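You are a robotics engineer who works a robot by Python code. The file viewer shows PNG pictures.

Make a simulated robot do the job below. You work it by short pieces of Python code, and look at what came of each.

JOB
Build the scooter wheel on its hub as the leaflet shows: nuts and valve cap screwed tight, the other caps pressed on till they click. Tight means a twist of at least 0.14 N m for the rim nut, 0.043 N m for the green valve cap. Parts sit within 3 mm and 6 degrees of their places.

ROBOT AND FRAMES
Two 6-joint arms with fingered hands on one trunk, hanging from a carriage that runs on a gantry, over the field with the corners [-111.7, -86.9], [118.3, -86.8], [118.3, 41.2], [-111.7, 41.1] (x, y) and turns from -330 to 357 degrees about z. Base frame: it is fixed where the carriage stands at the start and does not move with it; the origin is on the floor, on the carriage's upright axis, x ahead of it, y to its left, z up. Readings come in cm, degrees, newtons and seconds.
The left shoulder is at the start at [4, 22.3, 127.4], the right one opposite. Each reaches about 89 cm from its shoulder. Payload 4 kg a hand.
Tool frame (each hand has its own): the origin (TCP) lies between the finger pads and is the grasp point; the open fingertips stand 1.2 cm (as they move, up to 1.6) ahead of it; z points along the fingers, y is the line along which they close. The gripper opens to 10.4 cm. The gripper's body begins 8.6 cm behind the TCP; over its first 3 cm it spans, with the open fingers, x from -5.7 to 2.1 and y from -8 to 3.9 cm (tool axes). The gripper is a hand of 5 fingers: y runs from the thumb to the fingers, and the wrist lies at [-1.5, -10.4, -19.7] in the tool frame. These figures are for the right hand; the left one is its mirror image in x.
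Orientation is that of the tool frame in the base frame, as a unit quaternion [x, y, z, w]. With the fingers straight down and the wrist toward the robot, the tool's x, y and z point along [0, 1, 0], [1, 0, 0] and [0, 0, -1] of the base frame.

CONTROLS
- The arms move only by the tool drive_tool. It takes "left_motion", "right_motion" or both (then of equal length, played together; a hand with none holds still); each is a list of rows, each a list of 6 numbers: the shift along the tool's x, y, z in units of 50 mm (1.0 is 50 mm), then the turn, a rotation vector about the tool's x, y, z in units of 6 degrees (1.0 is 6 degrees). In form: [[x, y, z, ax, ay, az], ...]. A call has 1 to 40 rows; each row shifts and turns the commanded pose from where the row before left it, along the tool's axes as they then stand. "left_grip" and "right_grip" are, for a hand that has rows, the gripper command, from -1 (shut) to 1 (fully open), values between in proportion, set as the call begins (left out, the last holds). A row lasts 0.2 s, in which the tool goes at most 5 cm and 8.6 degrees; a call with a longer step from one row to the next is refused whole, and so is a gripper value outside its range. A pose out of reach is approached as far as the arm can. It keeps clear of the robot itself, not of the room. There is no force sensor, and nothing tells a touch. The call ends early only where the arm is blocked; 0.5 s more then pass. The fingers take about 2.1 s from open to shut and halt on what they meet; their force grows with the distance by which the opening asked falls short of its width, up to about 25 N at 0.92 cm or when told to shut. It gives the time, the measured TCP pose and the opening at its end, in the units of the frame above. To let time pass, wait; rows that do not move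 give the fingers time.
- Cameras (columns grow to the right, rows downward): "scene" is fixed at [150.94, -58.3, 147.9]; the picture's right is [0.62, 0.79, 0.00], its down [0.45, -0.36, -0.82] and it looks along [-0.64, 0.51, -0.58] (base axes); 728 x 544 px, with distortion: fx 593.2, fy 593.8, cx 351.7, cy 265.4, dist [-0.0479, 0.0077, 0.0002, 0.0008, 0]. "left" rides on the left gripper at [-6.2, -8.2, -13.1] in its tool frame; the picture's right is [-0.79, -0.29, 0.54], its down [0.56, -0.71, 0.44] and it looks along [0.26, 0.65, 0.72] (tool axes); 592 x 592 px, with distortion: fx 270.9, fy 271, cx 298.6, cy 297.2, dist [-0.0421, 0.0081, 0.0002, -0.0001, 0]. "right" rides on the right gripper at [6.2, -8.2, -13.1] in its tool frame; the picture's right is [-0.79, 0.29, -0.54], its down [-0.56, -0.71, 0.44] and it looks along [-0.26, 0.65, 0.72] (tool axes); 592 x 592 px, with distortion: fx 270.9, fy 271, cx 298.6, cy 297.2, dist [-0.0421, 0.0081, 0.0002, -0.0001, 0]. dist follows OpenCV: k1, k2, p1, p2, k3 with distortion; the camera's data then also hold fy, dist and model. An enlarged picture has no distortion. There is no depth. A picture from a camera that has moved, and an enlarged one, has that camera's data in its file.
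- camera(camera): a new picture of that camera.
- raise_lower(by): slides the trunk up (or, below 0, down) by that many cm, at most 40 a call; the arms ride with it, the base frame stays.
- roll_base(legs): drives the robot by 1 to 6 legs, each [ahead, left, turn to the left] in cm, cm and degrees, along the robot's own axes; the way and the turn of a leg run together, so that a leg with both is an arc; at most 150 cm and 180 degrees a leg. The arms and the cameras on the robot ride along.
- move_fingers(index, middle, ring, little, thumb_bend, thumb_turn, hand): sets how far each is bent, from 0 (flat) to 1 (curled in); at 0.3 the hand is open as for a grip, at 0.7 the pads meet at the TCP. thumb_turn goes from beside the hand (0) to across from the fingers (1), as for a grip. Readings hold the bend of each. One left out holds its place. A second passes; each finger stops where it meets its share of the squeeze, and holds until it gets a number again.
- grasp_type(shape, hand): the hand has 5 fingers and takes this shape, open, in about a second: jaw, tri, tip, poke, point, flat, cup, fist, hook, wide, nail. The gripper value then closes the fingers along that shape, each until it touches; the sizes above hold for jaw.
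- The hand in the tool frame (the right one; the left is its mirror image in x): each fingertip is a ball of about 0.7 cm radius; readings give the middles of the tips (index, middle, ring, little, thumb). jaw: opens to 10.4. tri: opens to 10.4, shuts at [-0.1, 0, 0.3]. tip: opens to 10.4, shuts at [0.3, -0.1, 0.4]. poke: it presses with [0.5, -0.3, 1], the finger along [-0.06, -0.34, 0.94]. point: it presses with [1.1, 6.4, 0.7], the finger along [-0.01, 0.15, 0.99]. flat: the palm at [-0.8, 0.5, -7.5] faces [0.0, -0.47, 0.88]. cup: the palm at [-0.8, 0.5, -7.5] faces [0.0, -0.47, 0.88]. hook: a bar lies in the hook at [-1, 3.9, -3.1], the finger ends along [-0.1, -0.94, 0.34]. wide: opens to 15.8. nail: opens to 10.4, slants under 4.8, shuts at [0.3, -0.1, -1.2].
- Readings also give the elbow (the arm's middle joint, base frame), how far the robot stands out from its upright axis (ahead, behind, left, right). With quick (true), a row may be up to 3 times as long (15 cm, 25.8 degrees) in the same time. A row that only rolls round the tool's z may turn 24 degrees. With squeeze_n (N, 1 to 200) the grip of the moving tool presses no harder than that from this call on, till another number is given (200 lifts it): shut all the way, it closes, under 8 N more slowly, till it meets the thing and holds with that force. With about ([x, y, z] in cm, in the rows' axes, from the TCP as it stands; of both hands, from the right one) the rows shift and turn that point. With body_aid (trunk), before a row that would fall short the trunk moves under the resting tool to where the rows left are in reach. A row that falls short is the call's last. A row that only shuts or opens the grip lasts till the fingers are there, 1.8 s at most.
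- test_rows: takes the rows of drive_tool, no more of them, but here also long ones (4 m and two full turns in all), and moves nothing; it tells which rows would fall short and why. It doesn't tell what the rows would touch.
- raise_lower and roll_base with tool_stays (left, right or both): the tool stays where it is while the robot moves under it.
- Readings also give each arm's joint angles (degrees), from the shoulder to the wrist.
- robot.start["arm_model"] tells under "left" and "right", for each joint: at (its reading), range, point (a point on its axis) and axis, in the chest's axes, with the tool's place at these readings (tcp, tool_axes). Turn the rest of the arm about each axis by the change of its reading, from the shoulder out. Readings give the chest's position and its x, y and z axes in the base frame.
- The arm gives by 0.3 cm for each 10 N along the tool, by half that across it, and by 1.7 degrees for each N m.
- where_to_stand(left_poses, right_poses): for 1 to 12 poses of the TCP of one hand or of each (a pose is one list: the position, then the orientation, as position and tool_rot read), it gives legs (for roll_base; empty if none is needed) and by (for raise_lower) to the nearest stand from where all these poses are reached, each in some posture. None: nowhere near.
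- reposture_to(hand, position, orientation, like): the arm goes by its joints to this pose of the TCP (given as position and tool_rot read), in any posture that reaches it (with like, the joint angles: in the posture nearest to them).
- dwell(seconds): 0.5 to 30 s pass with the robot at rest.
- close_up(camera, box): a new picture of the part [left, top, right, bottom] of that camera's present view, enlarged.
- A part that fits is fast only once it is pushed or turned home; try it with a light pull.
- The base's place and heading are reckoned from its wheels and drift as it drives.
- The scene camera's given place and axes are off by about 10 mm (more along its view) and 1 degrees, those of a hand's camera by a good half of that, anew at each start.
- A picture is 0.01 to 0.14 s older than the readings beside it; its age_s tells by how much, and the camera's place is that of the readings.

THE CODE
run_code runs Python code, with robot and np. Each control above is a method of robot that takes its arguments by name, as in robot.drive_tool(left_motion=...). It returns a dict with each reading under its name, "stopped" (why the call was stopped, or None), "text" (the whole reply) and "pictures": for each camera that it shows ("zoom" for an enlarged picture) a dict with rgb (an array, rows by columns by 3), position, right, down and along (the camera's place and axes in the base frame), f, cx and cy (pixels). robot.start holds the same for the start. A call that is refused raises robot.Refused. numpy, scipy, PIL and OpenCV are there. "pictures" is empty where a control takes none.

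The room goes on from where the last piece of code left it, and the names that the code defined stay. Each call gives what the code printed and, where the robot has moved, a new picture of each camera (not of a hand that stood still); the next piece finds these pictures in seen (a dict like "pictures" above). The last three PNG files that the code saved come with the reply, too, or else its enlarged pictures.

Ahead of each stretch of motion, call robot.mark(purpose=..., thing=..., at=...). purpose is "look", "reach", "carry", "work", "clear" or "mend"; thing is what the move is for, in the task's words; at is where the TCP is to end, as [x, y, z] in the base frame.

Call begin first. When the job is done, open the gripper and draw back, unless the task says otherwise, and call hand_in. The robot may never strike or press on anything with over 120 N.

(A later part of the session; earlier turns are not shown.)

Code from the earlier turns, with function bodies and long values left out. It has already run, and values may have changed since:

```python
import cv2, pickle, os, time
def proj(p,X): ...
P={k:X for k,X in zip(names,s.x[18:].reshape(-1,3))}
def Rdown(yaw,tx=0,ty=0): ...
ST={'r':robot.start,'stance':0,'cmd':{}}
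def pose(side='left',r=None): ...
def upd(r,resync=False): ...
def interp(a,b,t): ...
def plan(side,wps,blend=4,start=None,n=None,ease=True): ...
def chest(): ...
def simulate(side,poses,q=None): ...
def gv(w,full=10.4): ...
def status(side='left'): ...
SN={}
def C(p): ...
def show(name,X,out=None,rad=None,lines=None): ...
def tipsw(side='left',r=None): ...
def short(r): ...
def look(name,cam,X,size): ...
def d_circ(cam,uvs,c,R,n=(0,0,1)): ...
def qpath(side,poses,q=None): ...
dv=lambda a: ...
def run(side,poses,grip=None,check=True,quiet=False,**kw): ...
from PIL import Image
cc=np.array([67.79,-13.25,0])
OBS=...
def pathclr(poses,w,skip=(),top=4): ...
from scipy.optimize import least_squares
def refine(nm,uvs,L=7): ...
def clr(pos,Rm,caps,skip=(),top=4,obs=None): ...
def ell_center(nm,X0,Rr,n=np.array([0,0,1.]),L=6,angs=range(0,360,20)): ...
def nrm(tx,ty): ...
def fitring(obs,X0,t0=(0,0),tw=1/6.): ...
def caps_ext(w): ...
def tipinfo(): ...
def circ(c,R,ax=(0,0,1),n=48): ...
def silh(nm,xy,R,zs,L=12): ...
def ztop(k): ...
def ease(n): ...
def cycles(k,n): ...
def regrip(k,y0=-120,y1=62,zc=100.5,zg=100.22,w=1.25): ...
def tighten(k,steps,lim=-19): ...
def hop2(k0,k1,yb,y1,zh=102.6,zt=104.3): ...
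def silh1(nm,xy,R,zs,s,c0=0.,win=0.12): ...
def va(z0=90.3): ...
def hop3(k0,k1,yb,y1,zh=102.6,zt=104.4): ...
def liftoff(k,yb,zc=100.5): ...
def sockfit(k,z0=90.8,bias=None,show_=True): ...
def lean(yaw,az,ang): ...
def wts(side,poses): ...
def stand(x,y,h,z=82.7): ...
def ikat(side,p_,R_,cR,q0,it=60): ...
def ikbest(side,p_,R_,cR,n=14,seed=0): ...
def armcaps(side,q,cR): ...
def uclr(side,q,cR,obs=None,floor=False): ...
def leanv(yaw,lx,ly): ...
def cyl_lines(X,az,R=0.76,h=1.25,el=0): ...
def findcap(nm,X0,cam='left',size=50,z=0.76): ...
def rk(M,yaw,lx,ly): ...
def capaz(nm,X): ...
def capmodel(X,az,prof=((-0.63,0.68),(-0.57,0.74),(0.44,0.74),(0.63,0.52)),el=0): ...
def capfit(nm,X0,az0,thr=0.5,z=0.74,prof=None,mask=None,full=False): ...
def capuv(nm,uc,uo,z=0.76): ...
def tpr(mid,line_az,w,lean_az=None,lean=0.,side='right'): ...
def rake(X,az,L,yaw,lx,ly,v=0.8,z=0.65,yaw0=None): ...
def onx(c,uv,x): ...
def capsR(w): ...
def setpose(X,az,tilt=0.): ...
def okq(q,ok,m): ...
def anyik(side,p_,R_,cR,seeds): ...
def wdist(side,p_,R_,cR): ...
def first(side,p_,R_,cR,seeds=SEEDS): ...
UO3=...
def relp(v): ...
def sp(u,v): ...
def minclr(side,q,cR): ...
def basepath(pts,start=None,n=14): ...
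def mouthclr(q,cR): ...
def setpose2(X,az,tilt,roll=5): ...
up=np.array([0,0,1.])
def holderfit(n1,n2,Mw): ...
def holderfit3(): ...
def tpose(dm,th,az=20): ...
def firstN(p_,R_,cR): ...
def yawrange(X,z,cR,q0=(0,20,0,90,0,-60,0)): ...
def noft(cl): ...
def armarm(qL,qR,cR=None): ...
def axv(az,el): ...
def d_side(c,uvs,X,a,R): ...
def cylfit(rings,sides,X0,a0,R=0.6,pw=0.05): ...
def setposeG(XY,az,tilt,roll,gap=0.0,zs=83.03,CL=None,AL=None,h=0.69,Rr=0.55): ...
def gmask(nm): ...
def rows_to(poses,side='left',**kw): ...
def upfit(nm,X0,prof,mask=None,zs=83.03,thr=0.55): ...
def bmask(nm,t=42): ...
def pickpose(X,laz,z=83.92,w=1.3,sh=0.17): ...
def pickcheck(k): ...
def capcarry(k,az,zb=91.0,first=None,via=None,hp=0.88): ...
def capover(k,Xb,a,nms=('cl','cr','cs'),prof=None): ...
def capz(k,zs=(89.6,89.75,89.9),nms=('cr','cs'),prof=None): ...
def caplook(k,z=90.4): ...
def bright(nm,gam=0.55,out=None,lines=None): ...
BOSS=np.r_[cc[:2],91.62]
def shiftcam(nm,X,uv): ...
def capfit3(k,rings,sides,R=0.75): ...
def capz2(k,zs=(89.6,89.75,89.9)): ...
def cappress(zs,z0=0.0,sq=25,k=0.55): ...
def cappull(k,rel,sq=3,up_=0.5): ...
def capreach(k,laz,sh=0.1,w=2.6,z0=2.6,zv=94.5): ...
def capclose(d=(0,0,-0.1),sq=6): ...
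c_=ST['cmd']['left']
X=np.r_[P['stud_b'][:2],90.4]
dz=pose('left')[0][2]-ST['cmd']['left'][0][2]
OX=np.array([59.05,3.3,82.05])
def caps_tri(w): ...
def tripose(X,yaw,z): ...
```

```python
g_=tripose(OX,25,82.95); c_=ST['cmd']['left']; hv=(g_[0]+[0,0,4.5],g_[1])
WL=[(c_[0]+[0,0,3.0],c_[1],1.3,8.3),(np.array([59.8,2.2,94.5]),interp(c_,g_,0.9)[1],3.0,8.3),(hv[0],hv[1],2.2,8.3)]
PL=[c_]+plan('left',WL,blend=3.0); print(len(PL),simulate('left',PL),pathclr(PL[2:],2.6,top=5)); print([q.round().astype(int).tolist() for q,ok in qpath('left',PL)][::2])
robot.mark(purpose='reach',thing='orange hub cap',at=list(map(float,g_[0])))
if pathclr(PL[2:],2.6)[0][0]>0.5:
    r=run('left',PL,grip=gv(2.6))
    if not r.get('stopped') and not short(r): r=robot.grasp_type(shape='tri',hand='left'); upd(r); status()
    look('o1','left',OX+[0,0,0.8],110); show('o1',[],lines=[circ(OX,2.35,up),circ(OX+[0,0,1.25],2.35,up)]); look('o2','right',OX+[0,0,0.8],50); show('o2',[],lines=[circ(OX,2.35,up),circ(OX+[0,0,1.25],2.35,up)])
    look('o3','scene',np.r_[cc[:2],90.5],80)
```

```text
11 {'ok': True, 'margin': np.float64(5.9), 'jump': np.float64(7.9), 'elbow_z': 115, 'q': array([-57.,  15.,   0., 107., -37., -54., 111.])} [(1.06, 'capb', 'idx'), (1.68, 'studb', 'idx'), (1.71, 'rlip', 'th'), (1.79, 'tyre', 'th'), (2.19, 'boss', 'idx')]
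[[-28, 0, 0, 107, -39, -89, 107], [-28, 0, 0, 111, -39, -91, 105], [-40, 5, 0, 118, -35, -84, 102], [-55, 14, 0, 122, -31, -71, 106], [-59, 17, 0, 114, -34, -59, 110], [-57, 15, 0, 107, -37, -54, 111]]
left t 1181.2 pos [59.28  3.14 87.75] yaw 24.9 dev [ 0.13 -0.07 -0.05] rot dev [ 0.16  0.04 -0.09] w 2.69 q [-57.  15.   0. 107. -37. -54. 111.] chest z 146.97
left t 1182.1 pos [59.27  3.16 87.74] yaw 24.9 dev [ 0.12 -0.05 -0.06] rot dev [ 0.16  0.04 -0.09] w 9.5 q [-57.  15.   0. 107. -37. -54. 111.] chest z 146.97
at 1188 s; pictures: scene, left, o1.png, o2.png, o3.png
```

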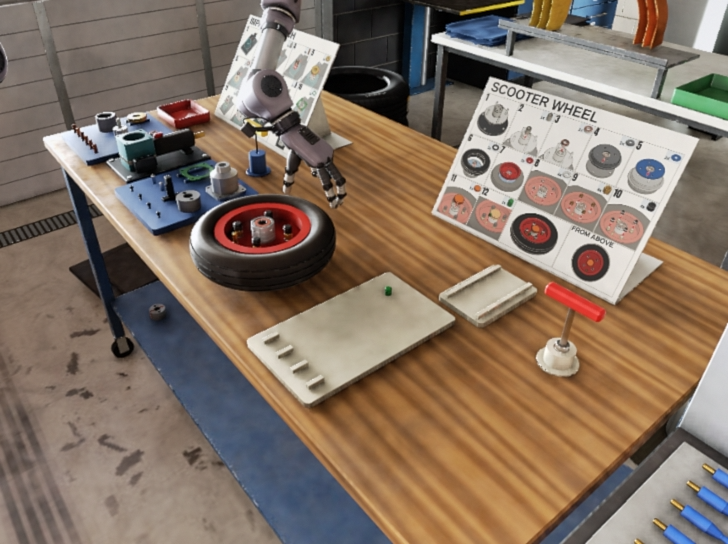

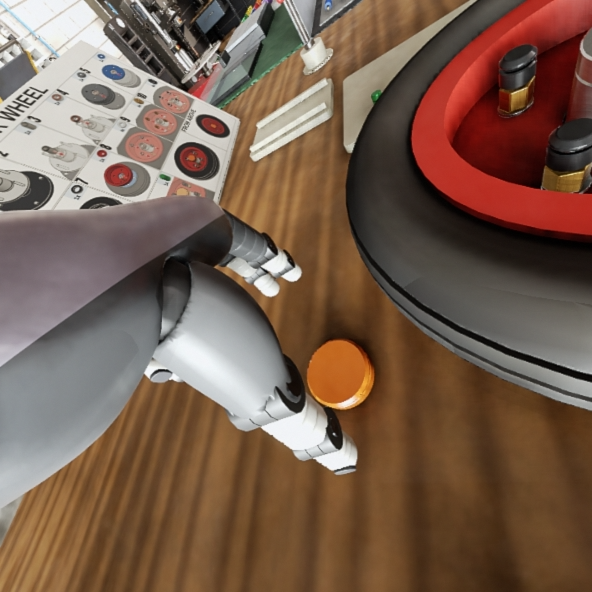

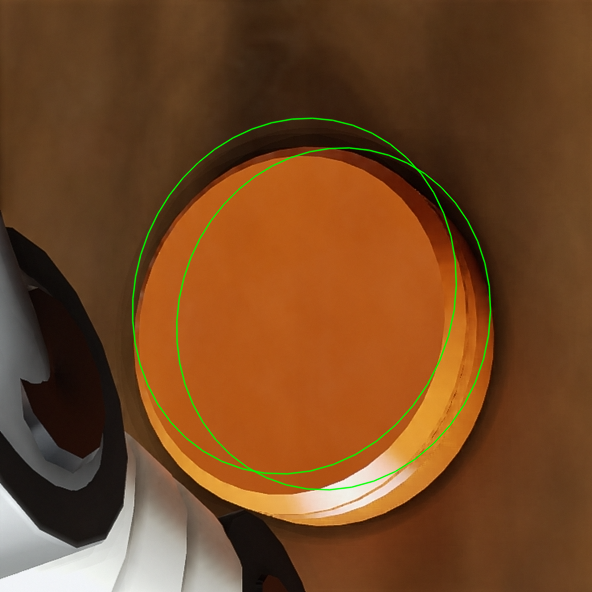

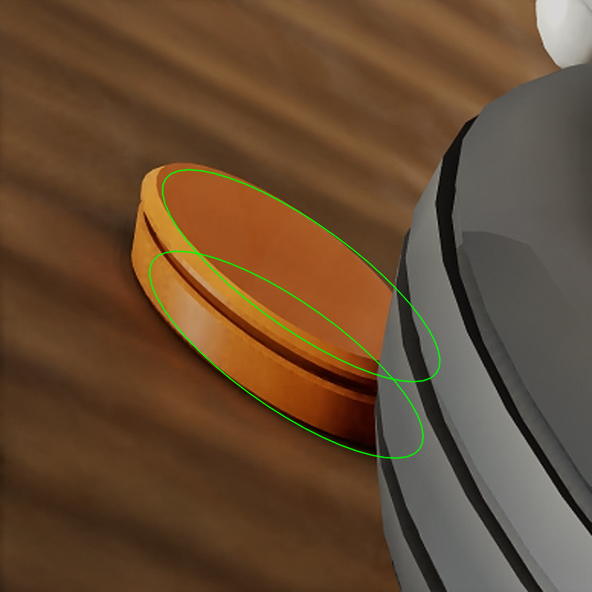

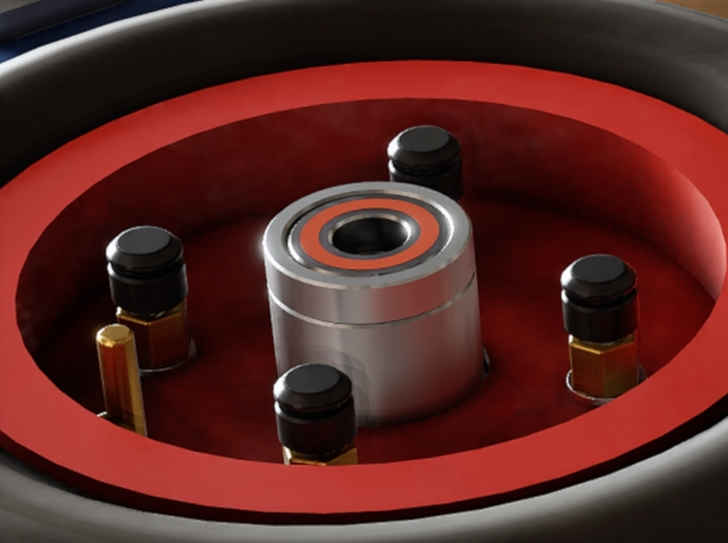

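```python
U1=refine('o1',[(310,156),(385,178),(432,245),(444,320),(420,415),(360,472),(280,494),(205,470),(155,410),(140,340),(160,255),(220,182)],6)
Ub=refine('o1',[(478,245),(493,325),(478,410),(430,480),(370,518),(320,525)],6)
U2=refine('o2',[(162,180),(180,163),(240,181),(320,228),(390,290)],5); U2b=refine('o2',[(135,265),(165,315),(230,378),(300,422),(365,447)],5)
def res(v): return np.r_[d_circ(C(SN['o1']),U1,np.r_[v[:2],82.05+v[2]],v[3]),d_circ(C(SN['o1']),Ub,np.r_[v[:2],82.1],v[4]),np.array(d_circ(C(SN['o2']),U2+v[5:7],np.r_[v[:2],82.05+v[2]],v[3])),np.array(d_circ(C(SN['o2']),U2b+v[5:7],np.r_[v[:2],82.1],v[4])),v[5:7]/6]
s=least_squares(res,[58.7,3.1,1.3,2.15,2.35,0,0],loss='soft_l1'); print(s.x.round(2),s.fun.round(1))
OX=np.r_[s.x[:2],82.05]; OH,ORt,OR=s.x[2:5]
for nm in ('o1','o2'): show(nm,[],lines=[circ(OX+[0,0,0.05],OR,up),circ(OX+[0,0,OH],ORt,up),circ(OX+[0,0,0.75],OR,up)])
print(ST['r']['left_fingertips'])
```

```text
[58.65  3.3   1.28  2.19  2.4  -8.87  0.12] [-0.5 -0.1  0.   0.5  0.4 -0.   0.   0.   0.2  0.2 -0.  -0.3  4.  -0.8 -0.5 -0.2 -0.3  0.1 -1.6  0.7  0.6  0.  -0.7  0.5  0.6 -0.5 -1.   5.  -1.5
  0. ]
[[-1.11, 5.68, 0.28], [1.0, 5.2, 0.42], [2.53, -0.7, -5.53], [4.22, -1.01, -6.23], [-0.08, -5.81, 0.19]]
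at 1188 s; pictures: o1.png, o2.png
```

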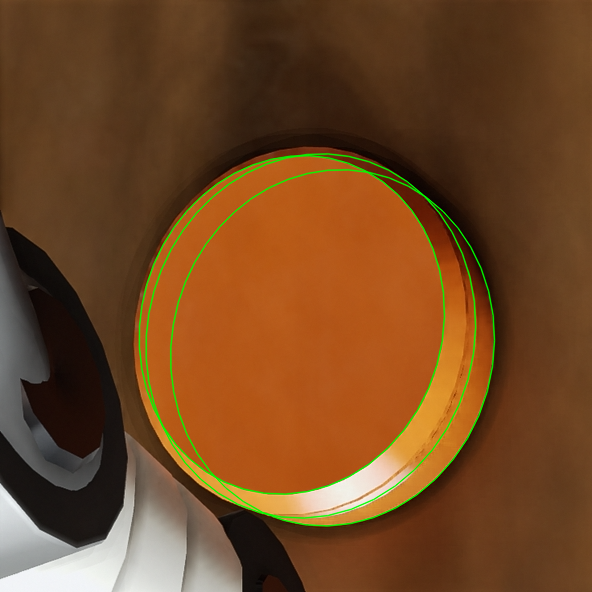

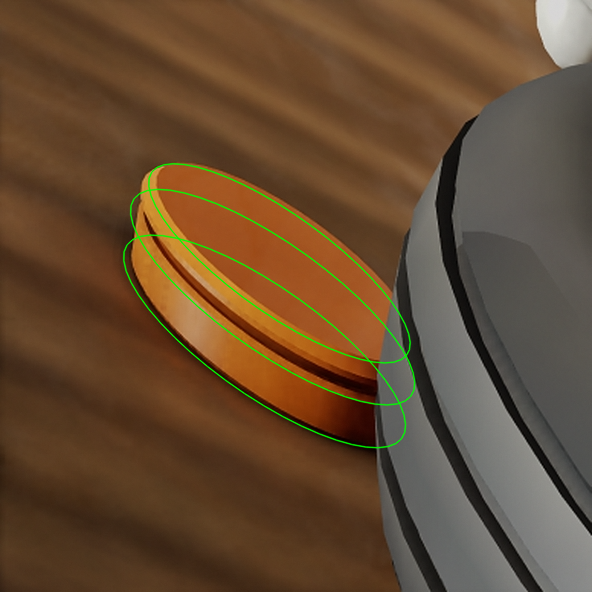

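```python
OBS['orange']=('c',OX[:2],2.42,82,83.35)
def tripose(X,yaw,z):
    R_=Rdown(yaw); return np.r_[X[:2],z]-R_@np.array([0.05,-0.05,0.35]),R_
g_=tripose(OX,25,82.95); g_=(g_[0]-[0.06,-0.03,0],g_[1]); c_=ST['cmd']['left']
run('left',[interp(c_,g_,t) for t in (0.1,0.3,0.55,0.78,0.93,1.0)],grip=gv(6.2))
tw=np.array(tipsw('left'))[[0,1,4]]; print(tw.round(2),ST['r']['left_fingertips'])
look('o1','left',OX+[0,0,0.8],150); show('o1',[*tw],rad=0.65,lines=[circ(OX+[0,0,0.05],OR,up),circ(OX+[0,0,OH],ORt,up)]); look('o2','right',OX+[0,0,0.8],60)
```

```text
left t 1191.6 pos [58.72  3.28 83.15] yaw 24.9 dev [ 0.06 -0.03 -0.15] rot dev [ 0.16  0.04 -0.09] w 6.19 q [-52.  12.   0.  96. -41. -48. 114.] chest z 146.97
[[62.54  4.11 82.84]
 [61.8   5.76 82.8 ]
 [55.17  1.68 82.85]] [[-0.86, 3.81, 0.31], [0.95, 3.84, 0.35], [2.56, -0.66, -5.46], [4.22, -1.01, -6.23], [0.04, -3.89, 0.3]]
at 1192 s; pictures: scene, left, o1.png, o2.png
```

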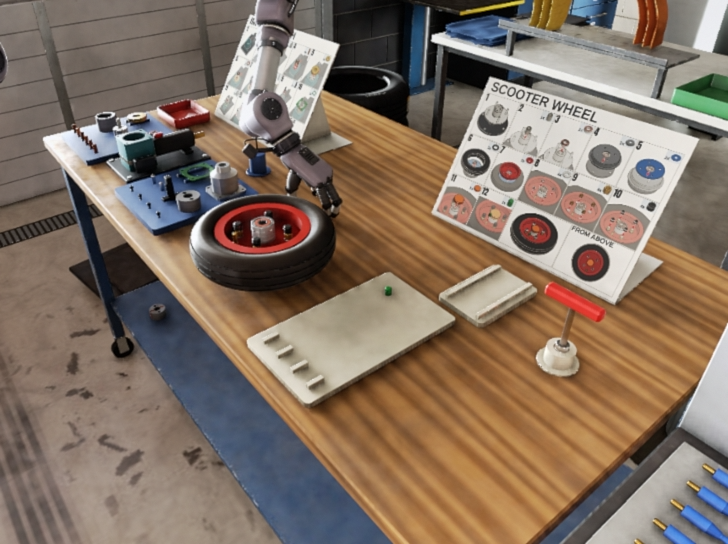

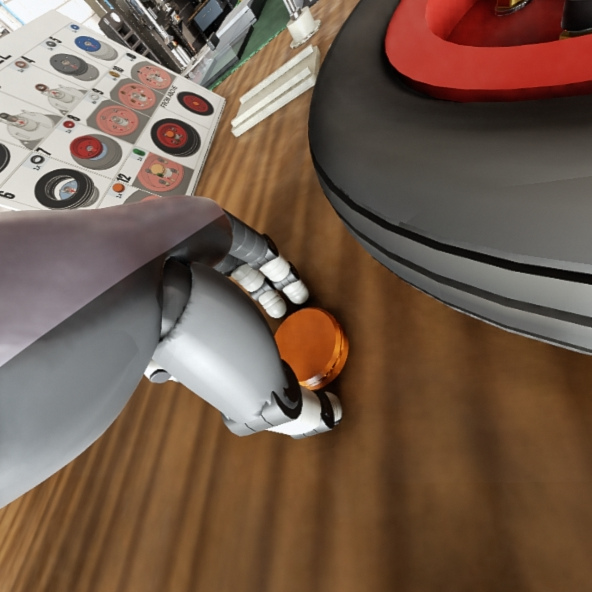

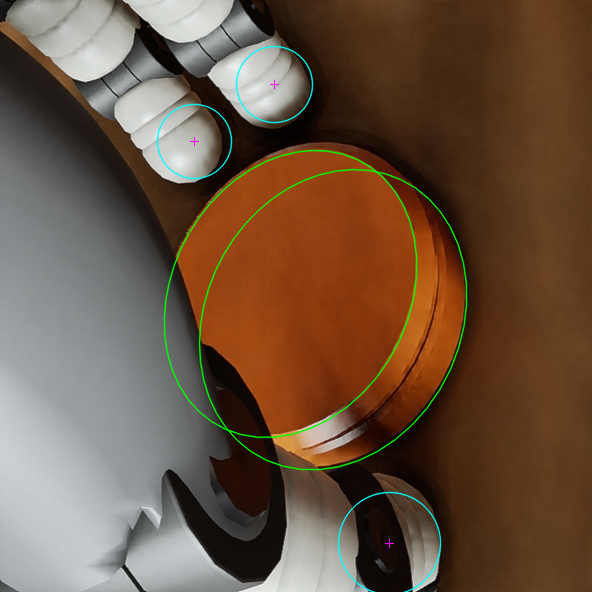

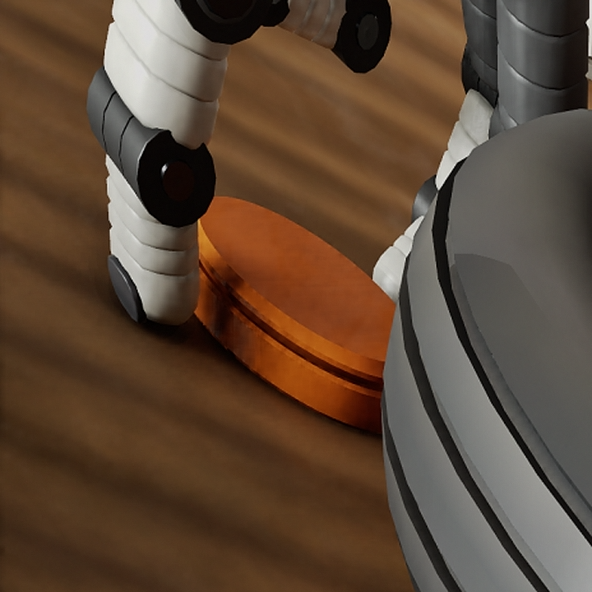

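```python
c_=ST['cmd']['left']; rows_to([(c_[0]+[0,0,0.08],c_[1])]*4,left_grip=gv(3.6),squeeze_n=8); status()
T3=np.array(ST['r']['left_fingertips'])[[0,1,4]]; tw=np.array(tipsw('left'))[[0,1,4]]; print(T3,tw.round(2))
look('o1','left',OX+[0,0,0.8],150); show('o1',[*tw],rad=0.65,lines=[circ(OX+[0,0,0.05],OR,up),circ(OX+[0,0,OH],ORt,up)]); look('o2','right',OX+[0,0,0.8],60)
```

```text
left t 1193.2 pos [58.69  3.34 83.26] yaw 24.9 dev [ 0.03  0.03 -0.12] rot dev [ 0.16  0.04 -0.09] w 4.26 q [-52.  12.   0.  96. -41. -48. 114.] chest z 146.97
[[-0.85  2.87  0.43]
 [ 1.09  2.86  0.24]
 [ 0.05 -2.81  0.35]] [[61.65  3.78 82.83]
 [60.82  5.53 83.02]
 [56.12  2.2  82.91]]
at 1193 s; pictures: scene, left, o1.png, o2.png
```

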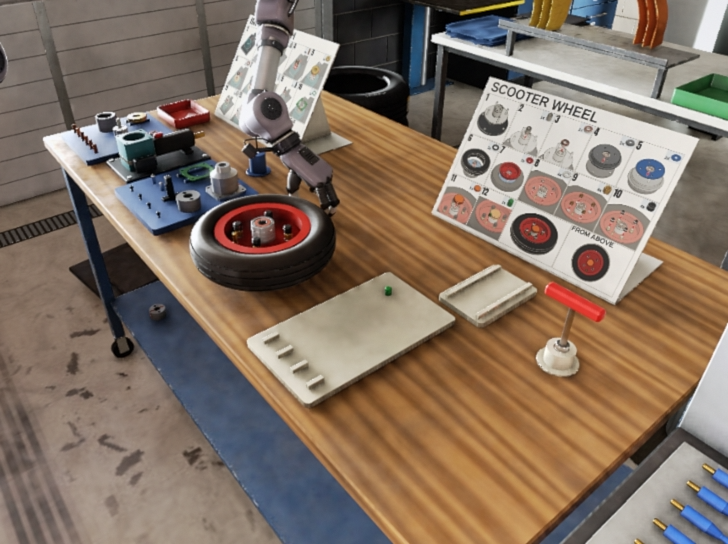

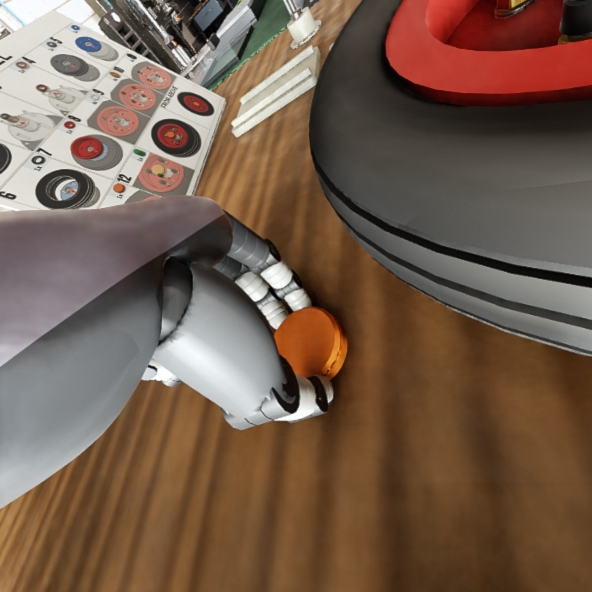

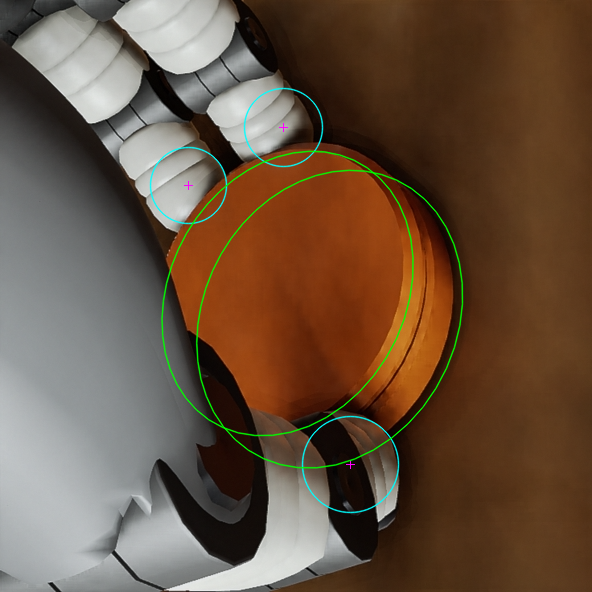

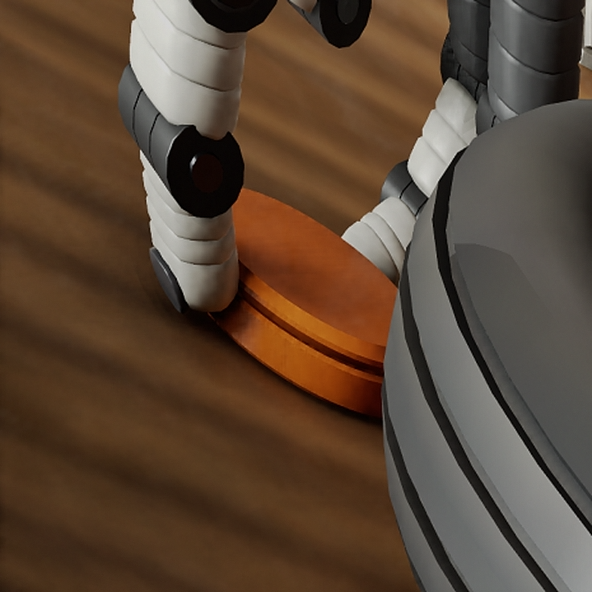

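```python
OL=np.array([0.07,0.11,1.17]); c_=ST['cmd']['left']; R_=Rdown(2); hv=np.r_[cc[:2],92.15]-R_@OL
OBS.pop('orange')
WL=[(c_[0]+[0,0,2.5],c_[1],1.2),(np.array([59.6,1.8,95.2]),interp(c_,(hv,R_),0.4)[1],2.6,8.3),(hv+[-0.5,1,2.0],R_,2.8,8.3),(hv,R_,0.8)]
PL=plan('left',WL,blend=3.0); cp=caps_tri(4.6)+[('cap',OL+2.1*dv(a)-[0,0,0.3],0.35) for a in range(0,360,20)]
best={}
for p_,Rm in PL[2:]:
    for d,k,c in clr(p_,Rm,cp,top=50):
        if k not in best or d<best[k][0]: best[k]=(d,k,c)
print(len(PL),simulate('left',PL),sorted(best.values())[:4]); print([q.round().astype(int).tolist() for q,ok in qpath('left',PL)][::2])
robot.mark(purpose='carry',thing='orange hub cap',at=list(map(float,hv-[0,0,1.3])))
if sorted(best.values())[0][0]>0.3:
    run('left',PL); print(ST['r']['left_fingertips'])
    def orlook(z=91.9):
        X=np.r_[cc[:2],z]; look('cl','left',X,130); look('cr','right',X,50); look('cs','scene',X,50)
    def orover(Xb,a,nms=('cl','cr','cs')):
        for nm in nms: show(nm,[],out=nm+'o',lines=[circ(Xb+0.05*a,OR,a),circ(Xb+OH*a,ORt,a),circ(np.r_[cc[:2],90.8],2.0,up)])
    orlook(); pL,RL=pose('left'); Xb=pL+RL@OL; print(Xb-BOSS); orover(Xb,up)
```

```text
15 {'ok': True, 'margin': np.float64(1.7), 'jump': np.float64(6.7), 'elbow_z': 118, 'q': array([-36.,  11.,   0., 116., -25., -62.,  68.])} [(0.49, 'boss', 'cap'), (1.78, 'capd', 'idx'), (1.79, 'capc', 'mid'), (1.85, 'capb', 'cap')]
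[[-53, 13, 0, 98, -41, -49, 114], [-56, 14, 0, 105, -38, -52, 111], [-62, 19, 0, 116, -35, -55, 107], [-62, 22, 0, 123, -32, -59, 100], [-53, 18, 0, 123, -28, -61, 87], [-44, 15, 0, 122, -25, -64, 75], [-37, 12, 0, 119, -25, -64, 69], [-36, 11, 0, 116, -25, -62, 68]]
left t 1196.6 pos [ 67.71 -13.21  93.26] yaw 2.4 dev [ 0.03  0.11 -0.06] rot dev [0.24 0.09 0.43] w 4.11 q [-36.  11.   0. 116. -26. -62.  68.] chest z 146.97
[[-0.85, 2.87, 0.43], [1.01, 2.8, 0.47], [2.74, -0.51, -6.57], [4.35, -0.62, -7.02], [0.05, -2.81, 0.35]]
[0.03 0.12 0.47]
at 1197 s; pictures: scene, left, clo.png, cro.png, cso.png
```

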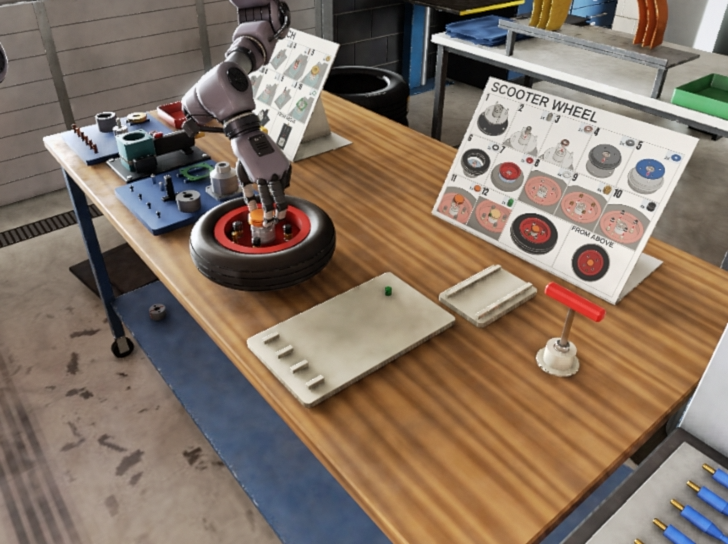

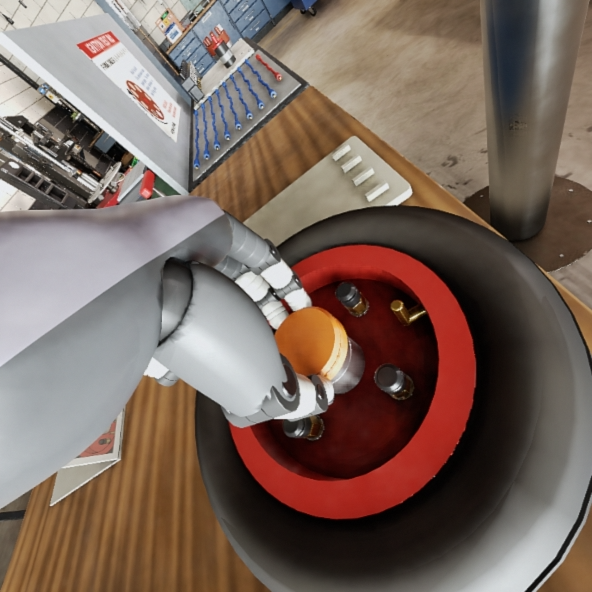

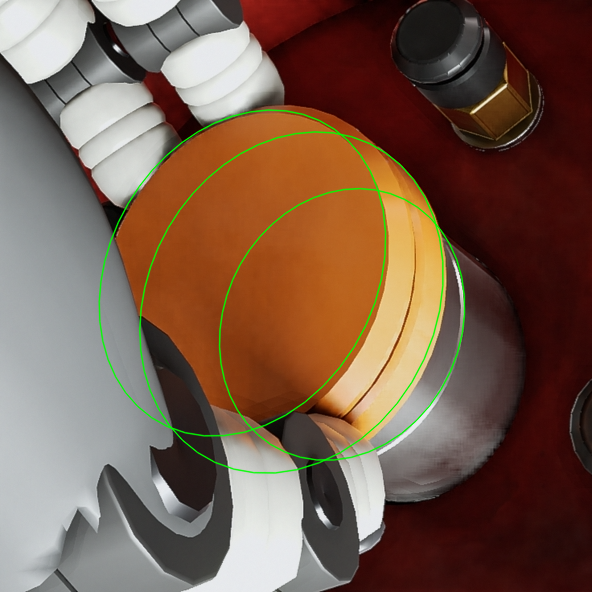

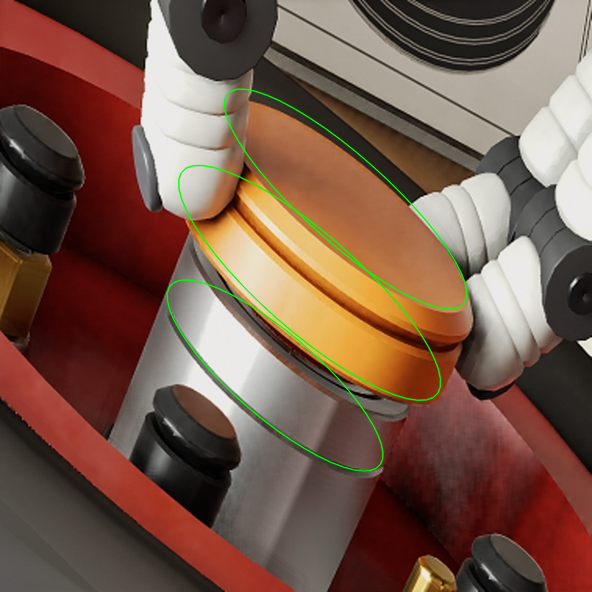

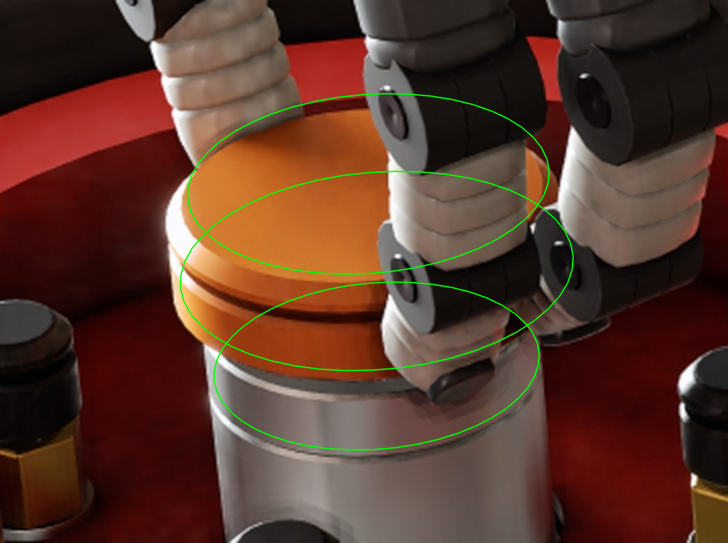

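```python
def campoints(nm,prs):
    c=C(SN[nm]); d=np.mean([np.array(uv,float)-proj(c,X)[0] for X,uv in prs],0); SN[nm]['cx']+=d[0]; SN[nm]['cy']+=d[1]; print(nm,'shift',d.round(1),[(np.array(uv,float)-proj(C(SN[nm]),X)[0]).round(1).tolist() for X,uv in prs])
def topuv(nm,k,L=8):
    X,e=ell_center(nm,np.r_[P[k][:2],91.07],0.54,L=L); print(nm,k,(X-np.r_[P[k][:2],91.07]).round(2),round(e,1)); return np.r_[P[k][:2],91.07],proj(C(SN[nm]),X)[0]
CT=lambda k:np.r_[P[k][:2],91.07]
campoints('cr',[(CT('stud_a'),(200,412)),(CT('stud_b'),(43,131)),(CT('stud_d'),(512,558))])
campoints('cl',[(CT('stud_d'),(428,29))])
for nm in ('cs','cr'): silh(nm,cc,2.03,np.linspace(89.9,90.5,6))
Ut_l=refine('cl',[(230,118),(280,110),(330,126),(370,170),(386,240),(376,310),(345,372),(318,402)],6)
Ub_l=refine('cl',[(425,190),(444,245),(442,310),(420,370),(385,418)],6)
Ut_r=refine('cr',[(250,168),(290,216),(340,262),(395,298),(440,312),(464,305)],6); Ut_r2=refine('cr',[(262,104),(310,127),(360,163),(405,203)],6)
Ub_r=refine('cr',[(200,240),(245,296),(300,347),(360,386),(410,402)],6)
Ut_s=refine('cs',[(350,110),(290,118),(230,142),(192,180),(186,220),(220,263),(290,284),(370,283)],6); Ub_s=refine('cs',[(185,333),(225,361),(290,378),(360,380)],6)
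xo=fitring([('cl',(ORt,OH),Ut_l),('cl',(OR-0.02,0.04),Ub_l),('cr',(ORt,OH),Ut_r),('cr',(ORt,OH),Ut_r2),('cr',(OR-0.04,0.02),Ub_r),('cs',(ORt,OH),Ut_s),('cs',(OR-0.04,0.02),Ub_s)],Xb,tw=0.05)
print(xo[:3]-BOSS,xo[3:]); orover(xo[:3],nrm(*xo[3:]))
```

```text
cr shift [ 0.2 -6.9] [[-0.1, 1.3], [-0.3, -1.4], [0.4, 0.2]]
cl shift [-9.9 -1.9] [[0.0, 0.0]]
cs u [0.47 0.88 0.  ] edges -2.085 2.025 centre -0.030 half 2.055
cr u [ 0.82 -0.58  0.  ] edges -1.990 2.110 centre 0.060 half 2.050
ring [ 67.79 -13.26  91.96  -0.72  -1.02] [ 1.  3. -4. -3. -1.  1.  3.  3. -1.  0.  2.  3.  4. -2. -2. -2. -1.  0.  2. -1.  0.  1.  1. -1. -3.  1.  1. -1. -1.  2. -2. -3. -3. -0.  1.  1.  0.
  2.  1. -0. -0. -0.]
[ 0.   -0.01  0.34] [-0.72 -1.02]
at 1197 s; pictures: clo.png, cro.png, cso.png
```

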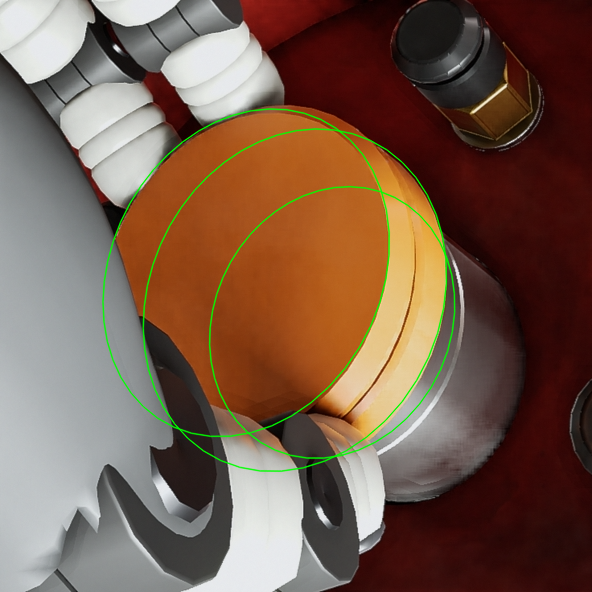

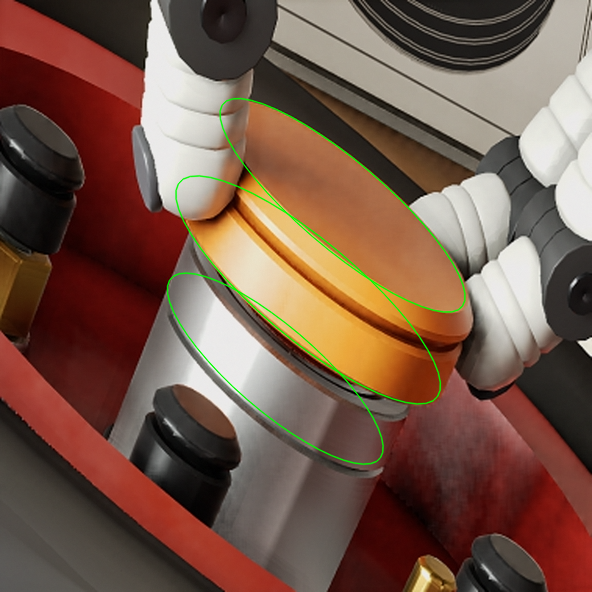

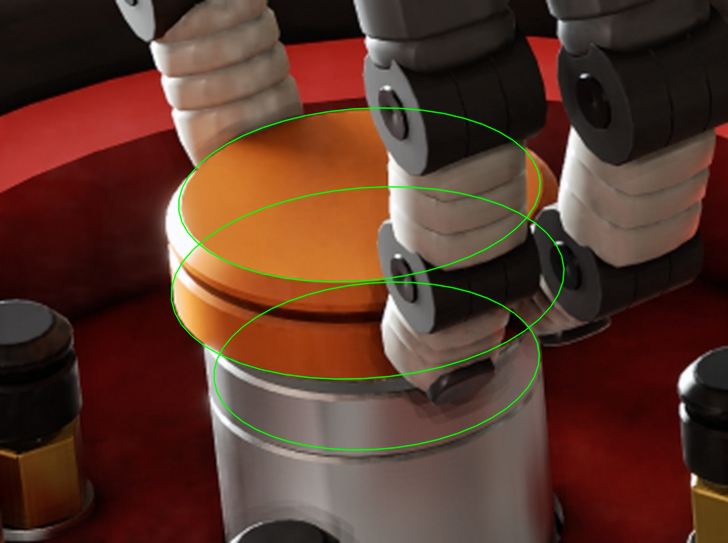

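```python
c_=ST['cmd']['left']
rows_to([(c_[0]+[0.02,-0.02,-z],c_[1]) for z in (0.15,0.35,0.55,0.75,0.95)]); status(); print(ST['r']['left_fingertips'])
def orz(zs=(90.7,90.85,91.0),nms=('cr','cs')):
    orlook(91.4); cols=[(0,255,0),(255,255,0),(255,0,255)]
    for nm in nms:
        im=SN[nm]['rgb'].copy(); c=C(SN[nm])
        for z,col in zip(zs,cols): cv2.polylines(im,[np.round(proj(c,circ(np.r_[cc[:2],z+OH],ORt,up))*16).astype(np.int32)],False,col,1,cv2.LINE_AA,4)
        Image.fromarray(im).save(nm+'o.png')
orz()
```

```text
left t 1198.1 pos [ 67.74 -13.29  92.33] yaw 2.4 dev [ 0.04  0.05 -0.04] rot dev [0.24 0.09 0.43] w 4.11 q [-35.  11.   0. 114. -26. -61.  69.] chest z 146.97
[[-0.85, 2.87, 0.43], [1.01, 2.8, 0.47], [2.74, -0.51, -6.57], [4.35, -0.62, -7.02], [0.05, -2.81, 0.35]]
at 1198 s; pictures: scene, left, cs.png, cro.png, cso.png
```

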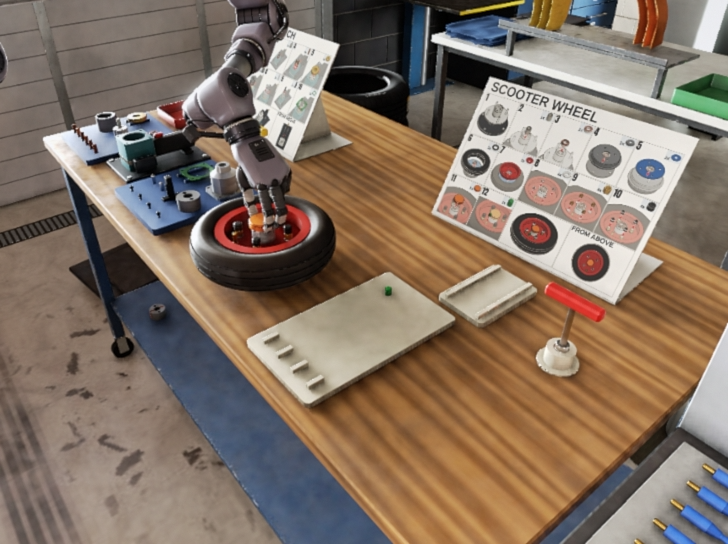

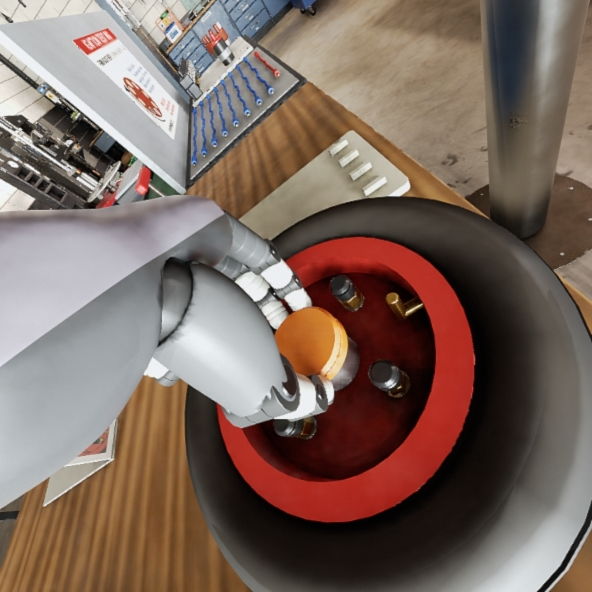

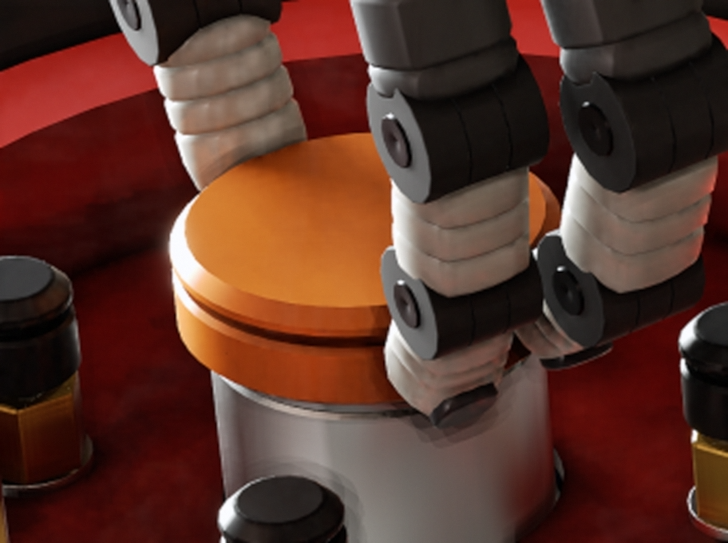

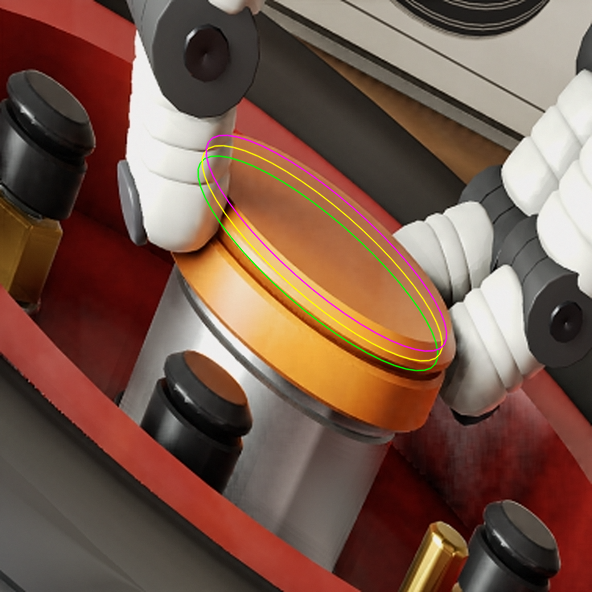

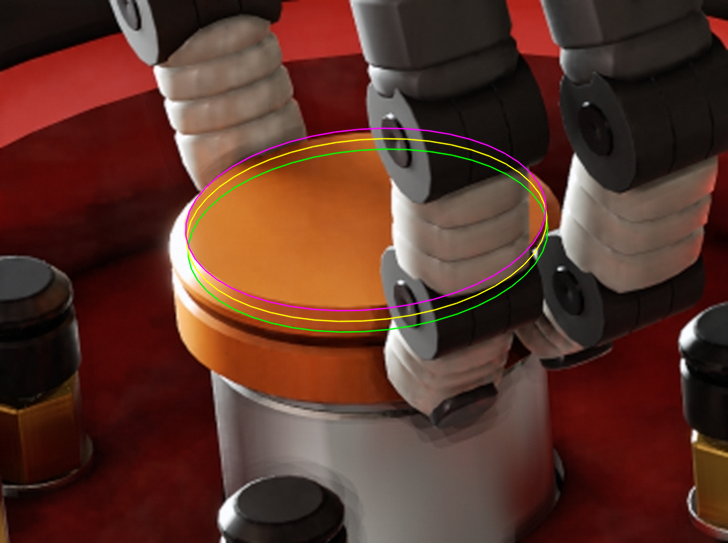

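```python
robot.mark(purpose='work',thing='orange hub cap',at=list(map(float,ST['cmd']['left'][0]-[0,0,0.5])))
c_=ST['cmd']['left']; y=c_[1][:,1]*[1,1,0]
rows_to([(c_[0]+[0,0,-z]-0.55*max(z-0.2,0)*y,c_[1]) for z in (0.15,0.35,0.6,0.85,1.1,1.2)],squeeze_n=24); status(); print(ST['r']['left_fingertips'])
orz(); Image.fromarray(SN['cs']['rgb']).save('q1.png')
```

```text
left t 1199.7 pos [ 67.67 -13.32  91.79] yaw 2.1 dev [0.52 0.04 0.62] rot dev [ 0.09 -0.4   0.11] w 4.17 q [-35.  10.   0. 113. -27. -59.  70.] chest z 147.04
[[-0.85, 2.87, 0.43], [1.0, 2.79, 0.31], [2.64, -0.51, -6.48], [4.35, -0.62, -7.02], [-0.04, -2.66, 0.18]]
at 1200 s; pictures: scene, left, cro.png, cso.png, q1.png
```

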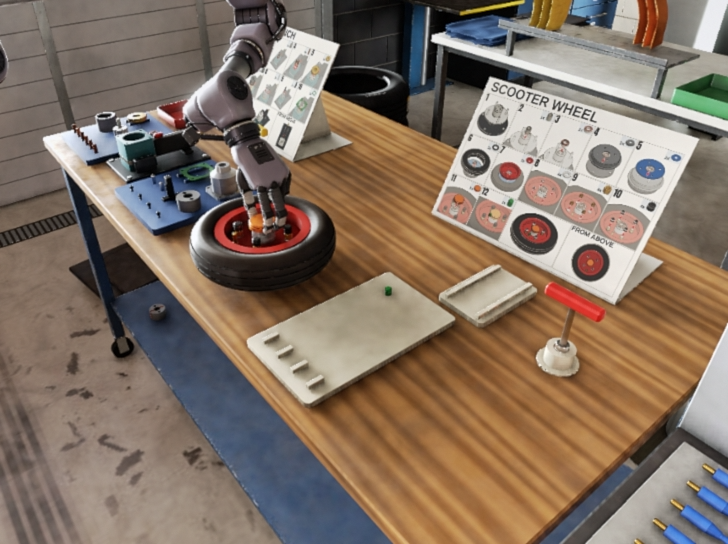

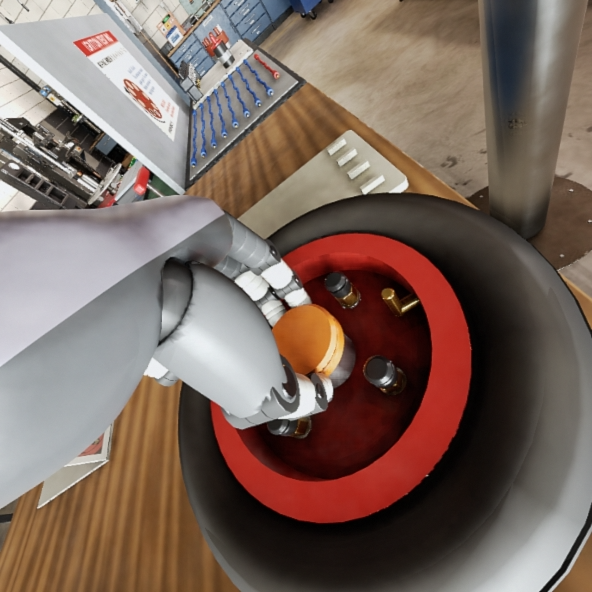

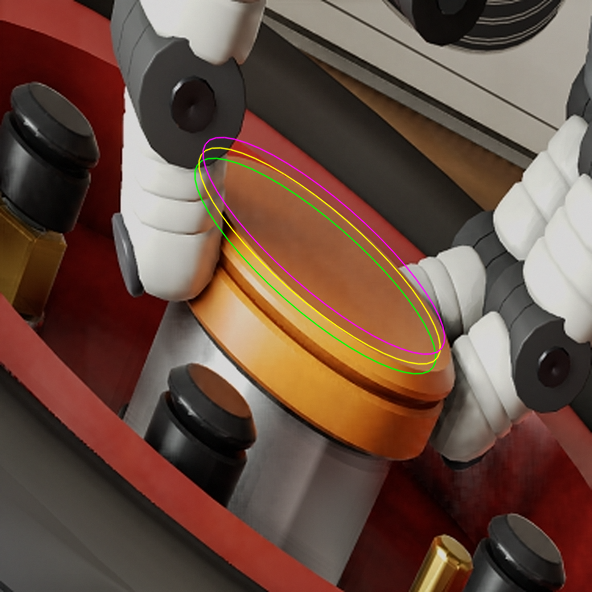

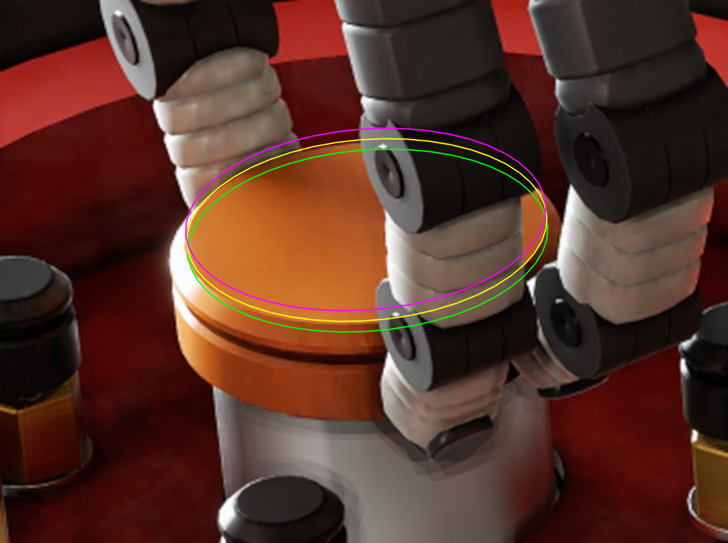

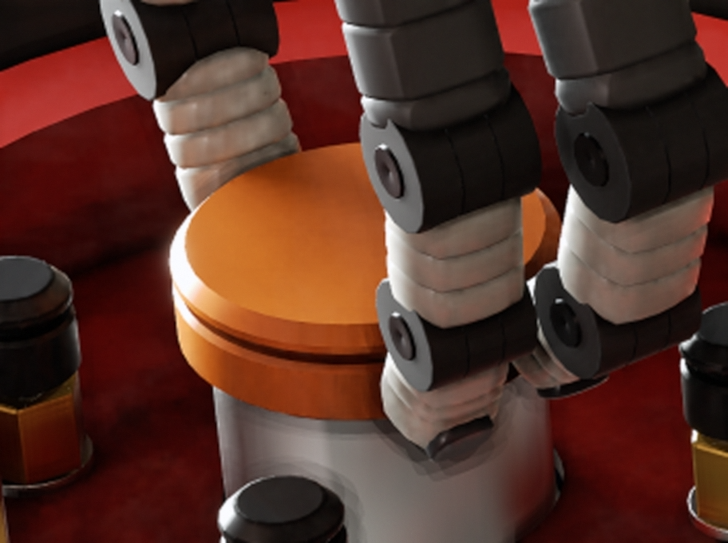

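```python
status(); tipinfo()
robot.mark(purpose='work',thing='orange hub cap',at=[67.7,-13.3,92.3])
c_=ST['cmd']['left']; y=c_[1][:,1]*[1,1,0]; rel=0.6
ps=[(c_[0]+[0,0,z]+0.55*z*y,c_[1]) for z in (rel*0.5,rel)]; ps+=[(ps[-1][0]+[0,0,z],c_[1]) for z in (0.0,0.18,0.36,0.55)]
rows_to(ps,squeeze_n=4); status(); tipinfo(); orz(zs=(90.8,91.1,91.4))
```

```text
left t 1199.7 pos [ 67.67 -13.32  91.79] yaw 2.1 dev [0.52 0.04 0.62] rot dev [ 0.09 -0.4   0.11] w 4.17 q [-35.  10.   0. 113. -27. -59.  70.] chest z 147.04
tips [[-0.85, 2.87, 0.43], [-0.04, -2.66, 0.18]] dist 5.59 z [91.38 91.59]
left t 1201.4 pos [ 67.65 -13.32  92.08] yaw 2.1 dev [ 0.17  0.03 -0.24] rot dev [0.16 0.16 0.11] w 4.17 q [-36.  11.   0. 114. -26. -60.  69.] chest z 146.99
tips [[-0.78, 2.93, 0.34], [0.01, -2.77, 0.31]] dist 5.75 z [91.73 91.78]
at 1201 s; pictures: scene, left, cs.png, cro.png, cso.png
```

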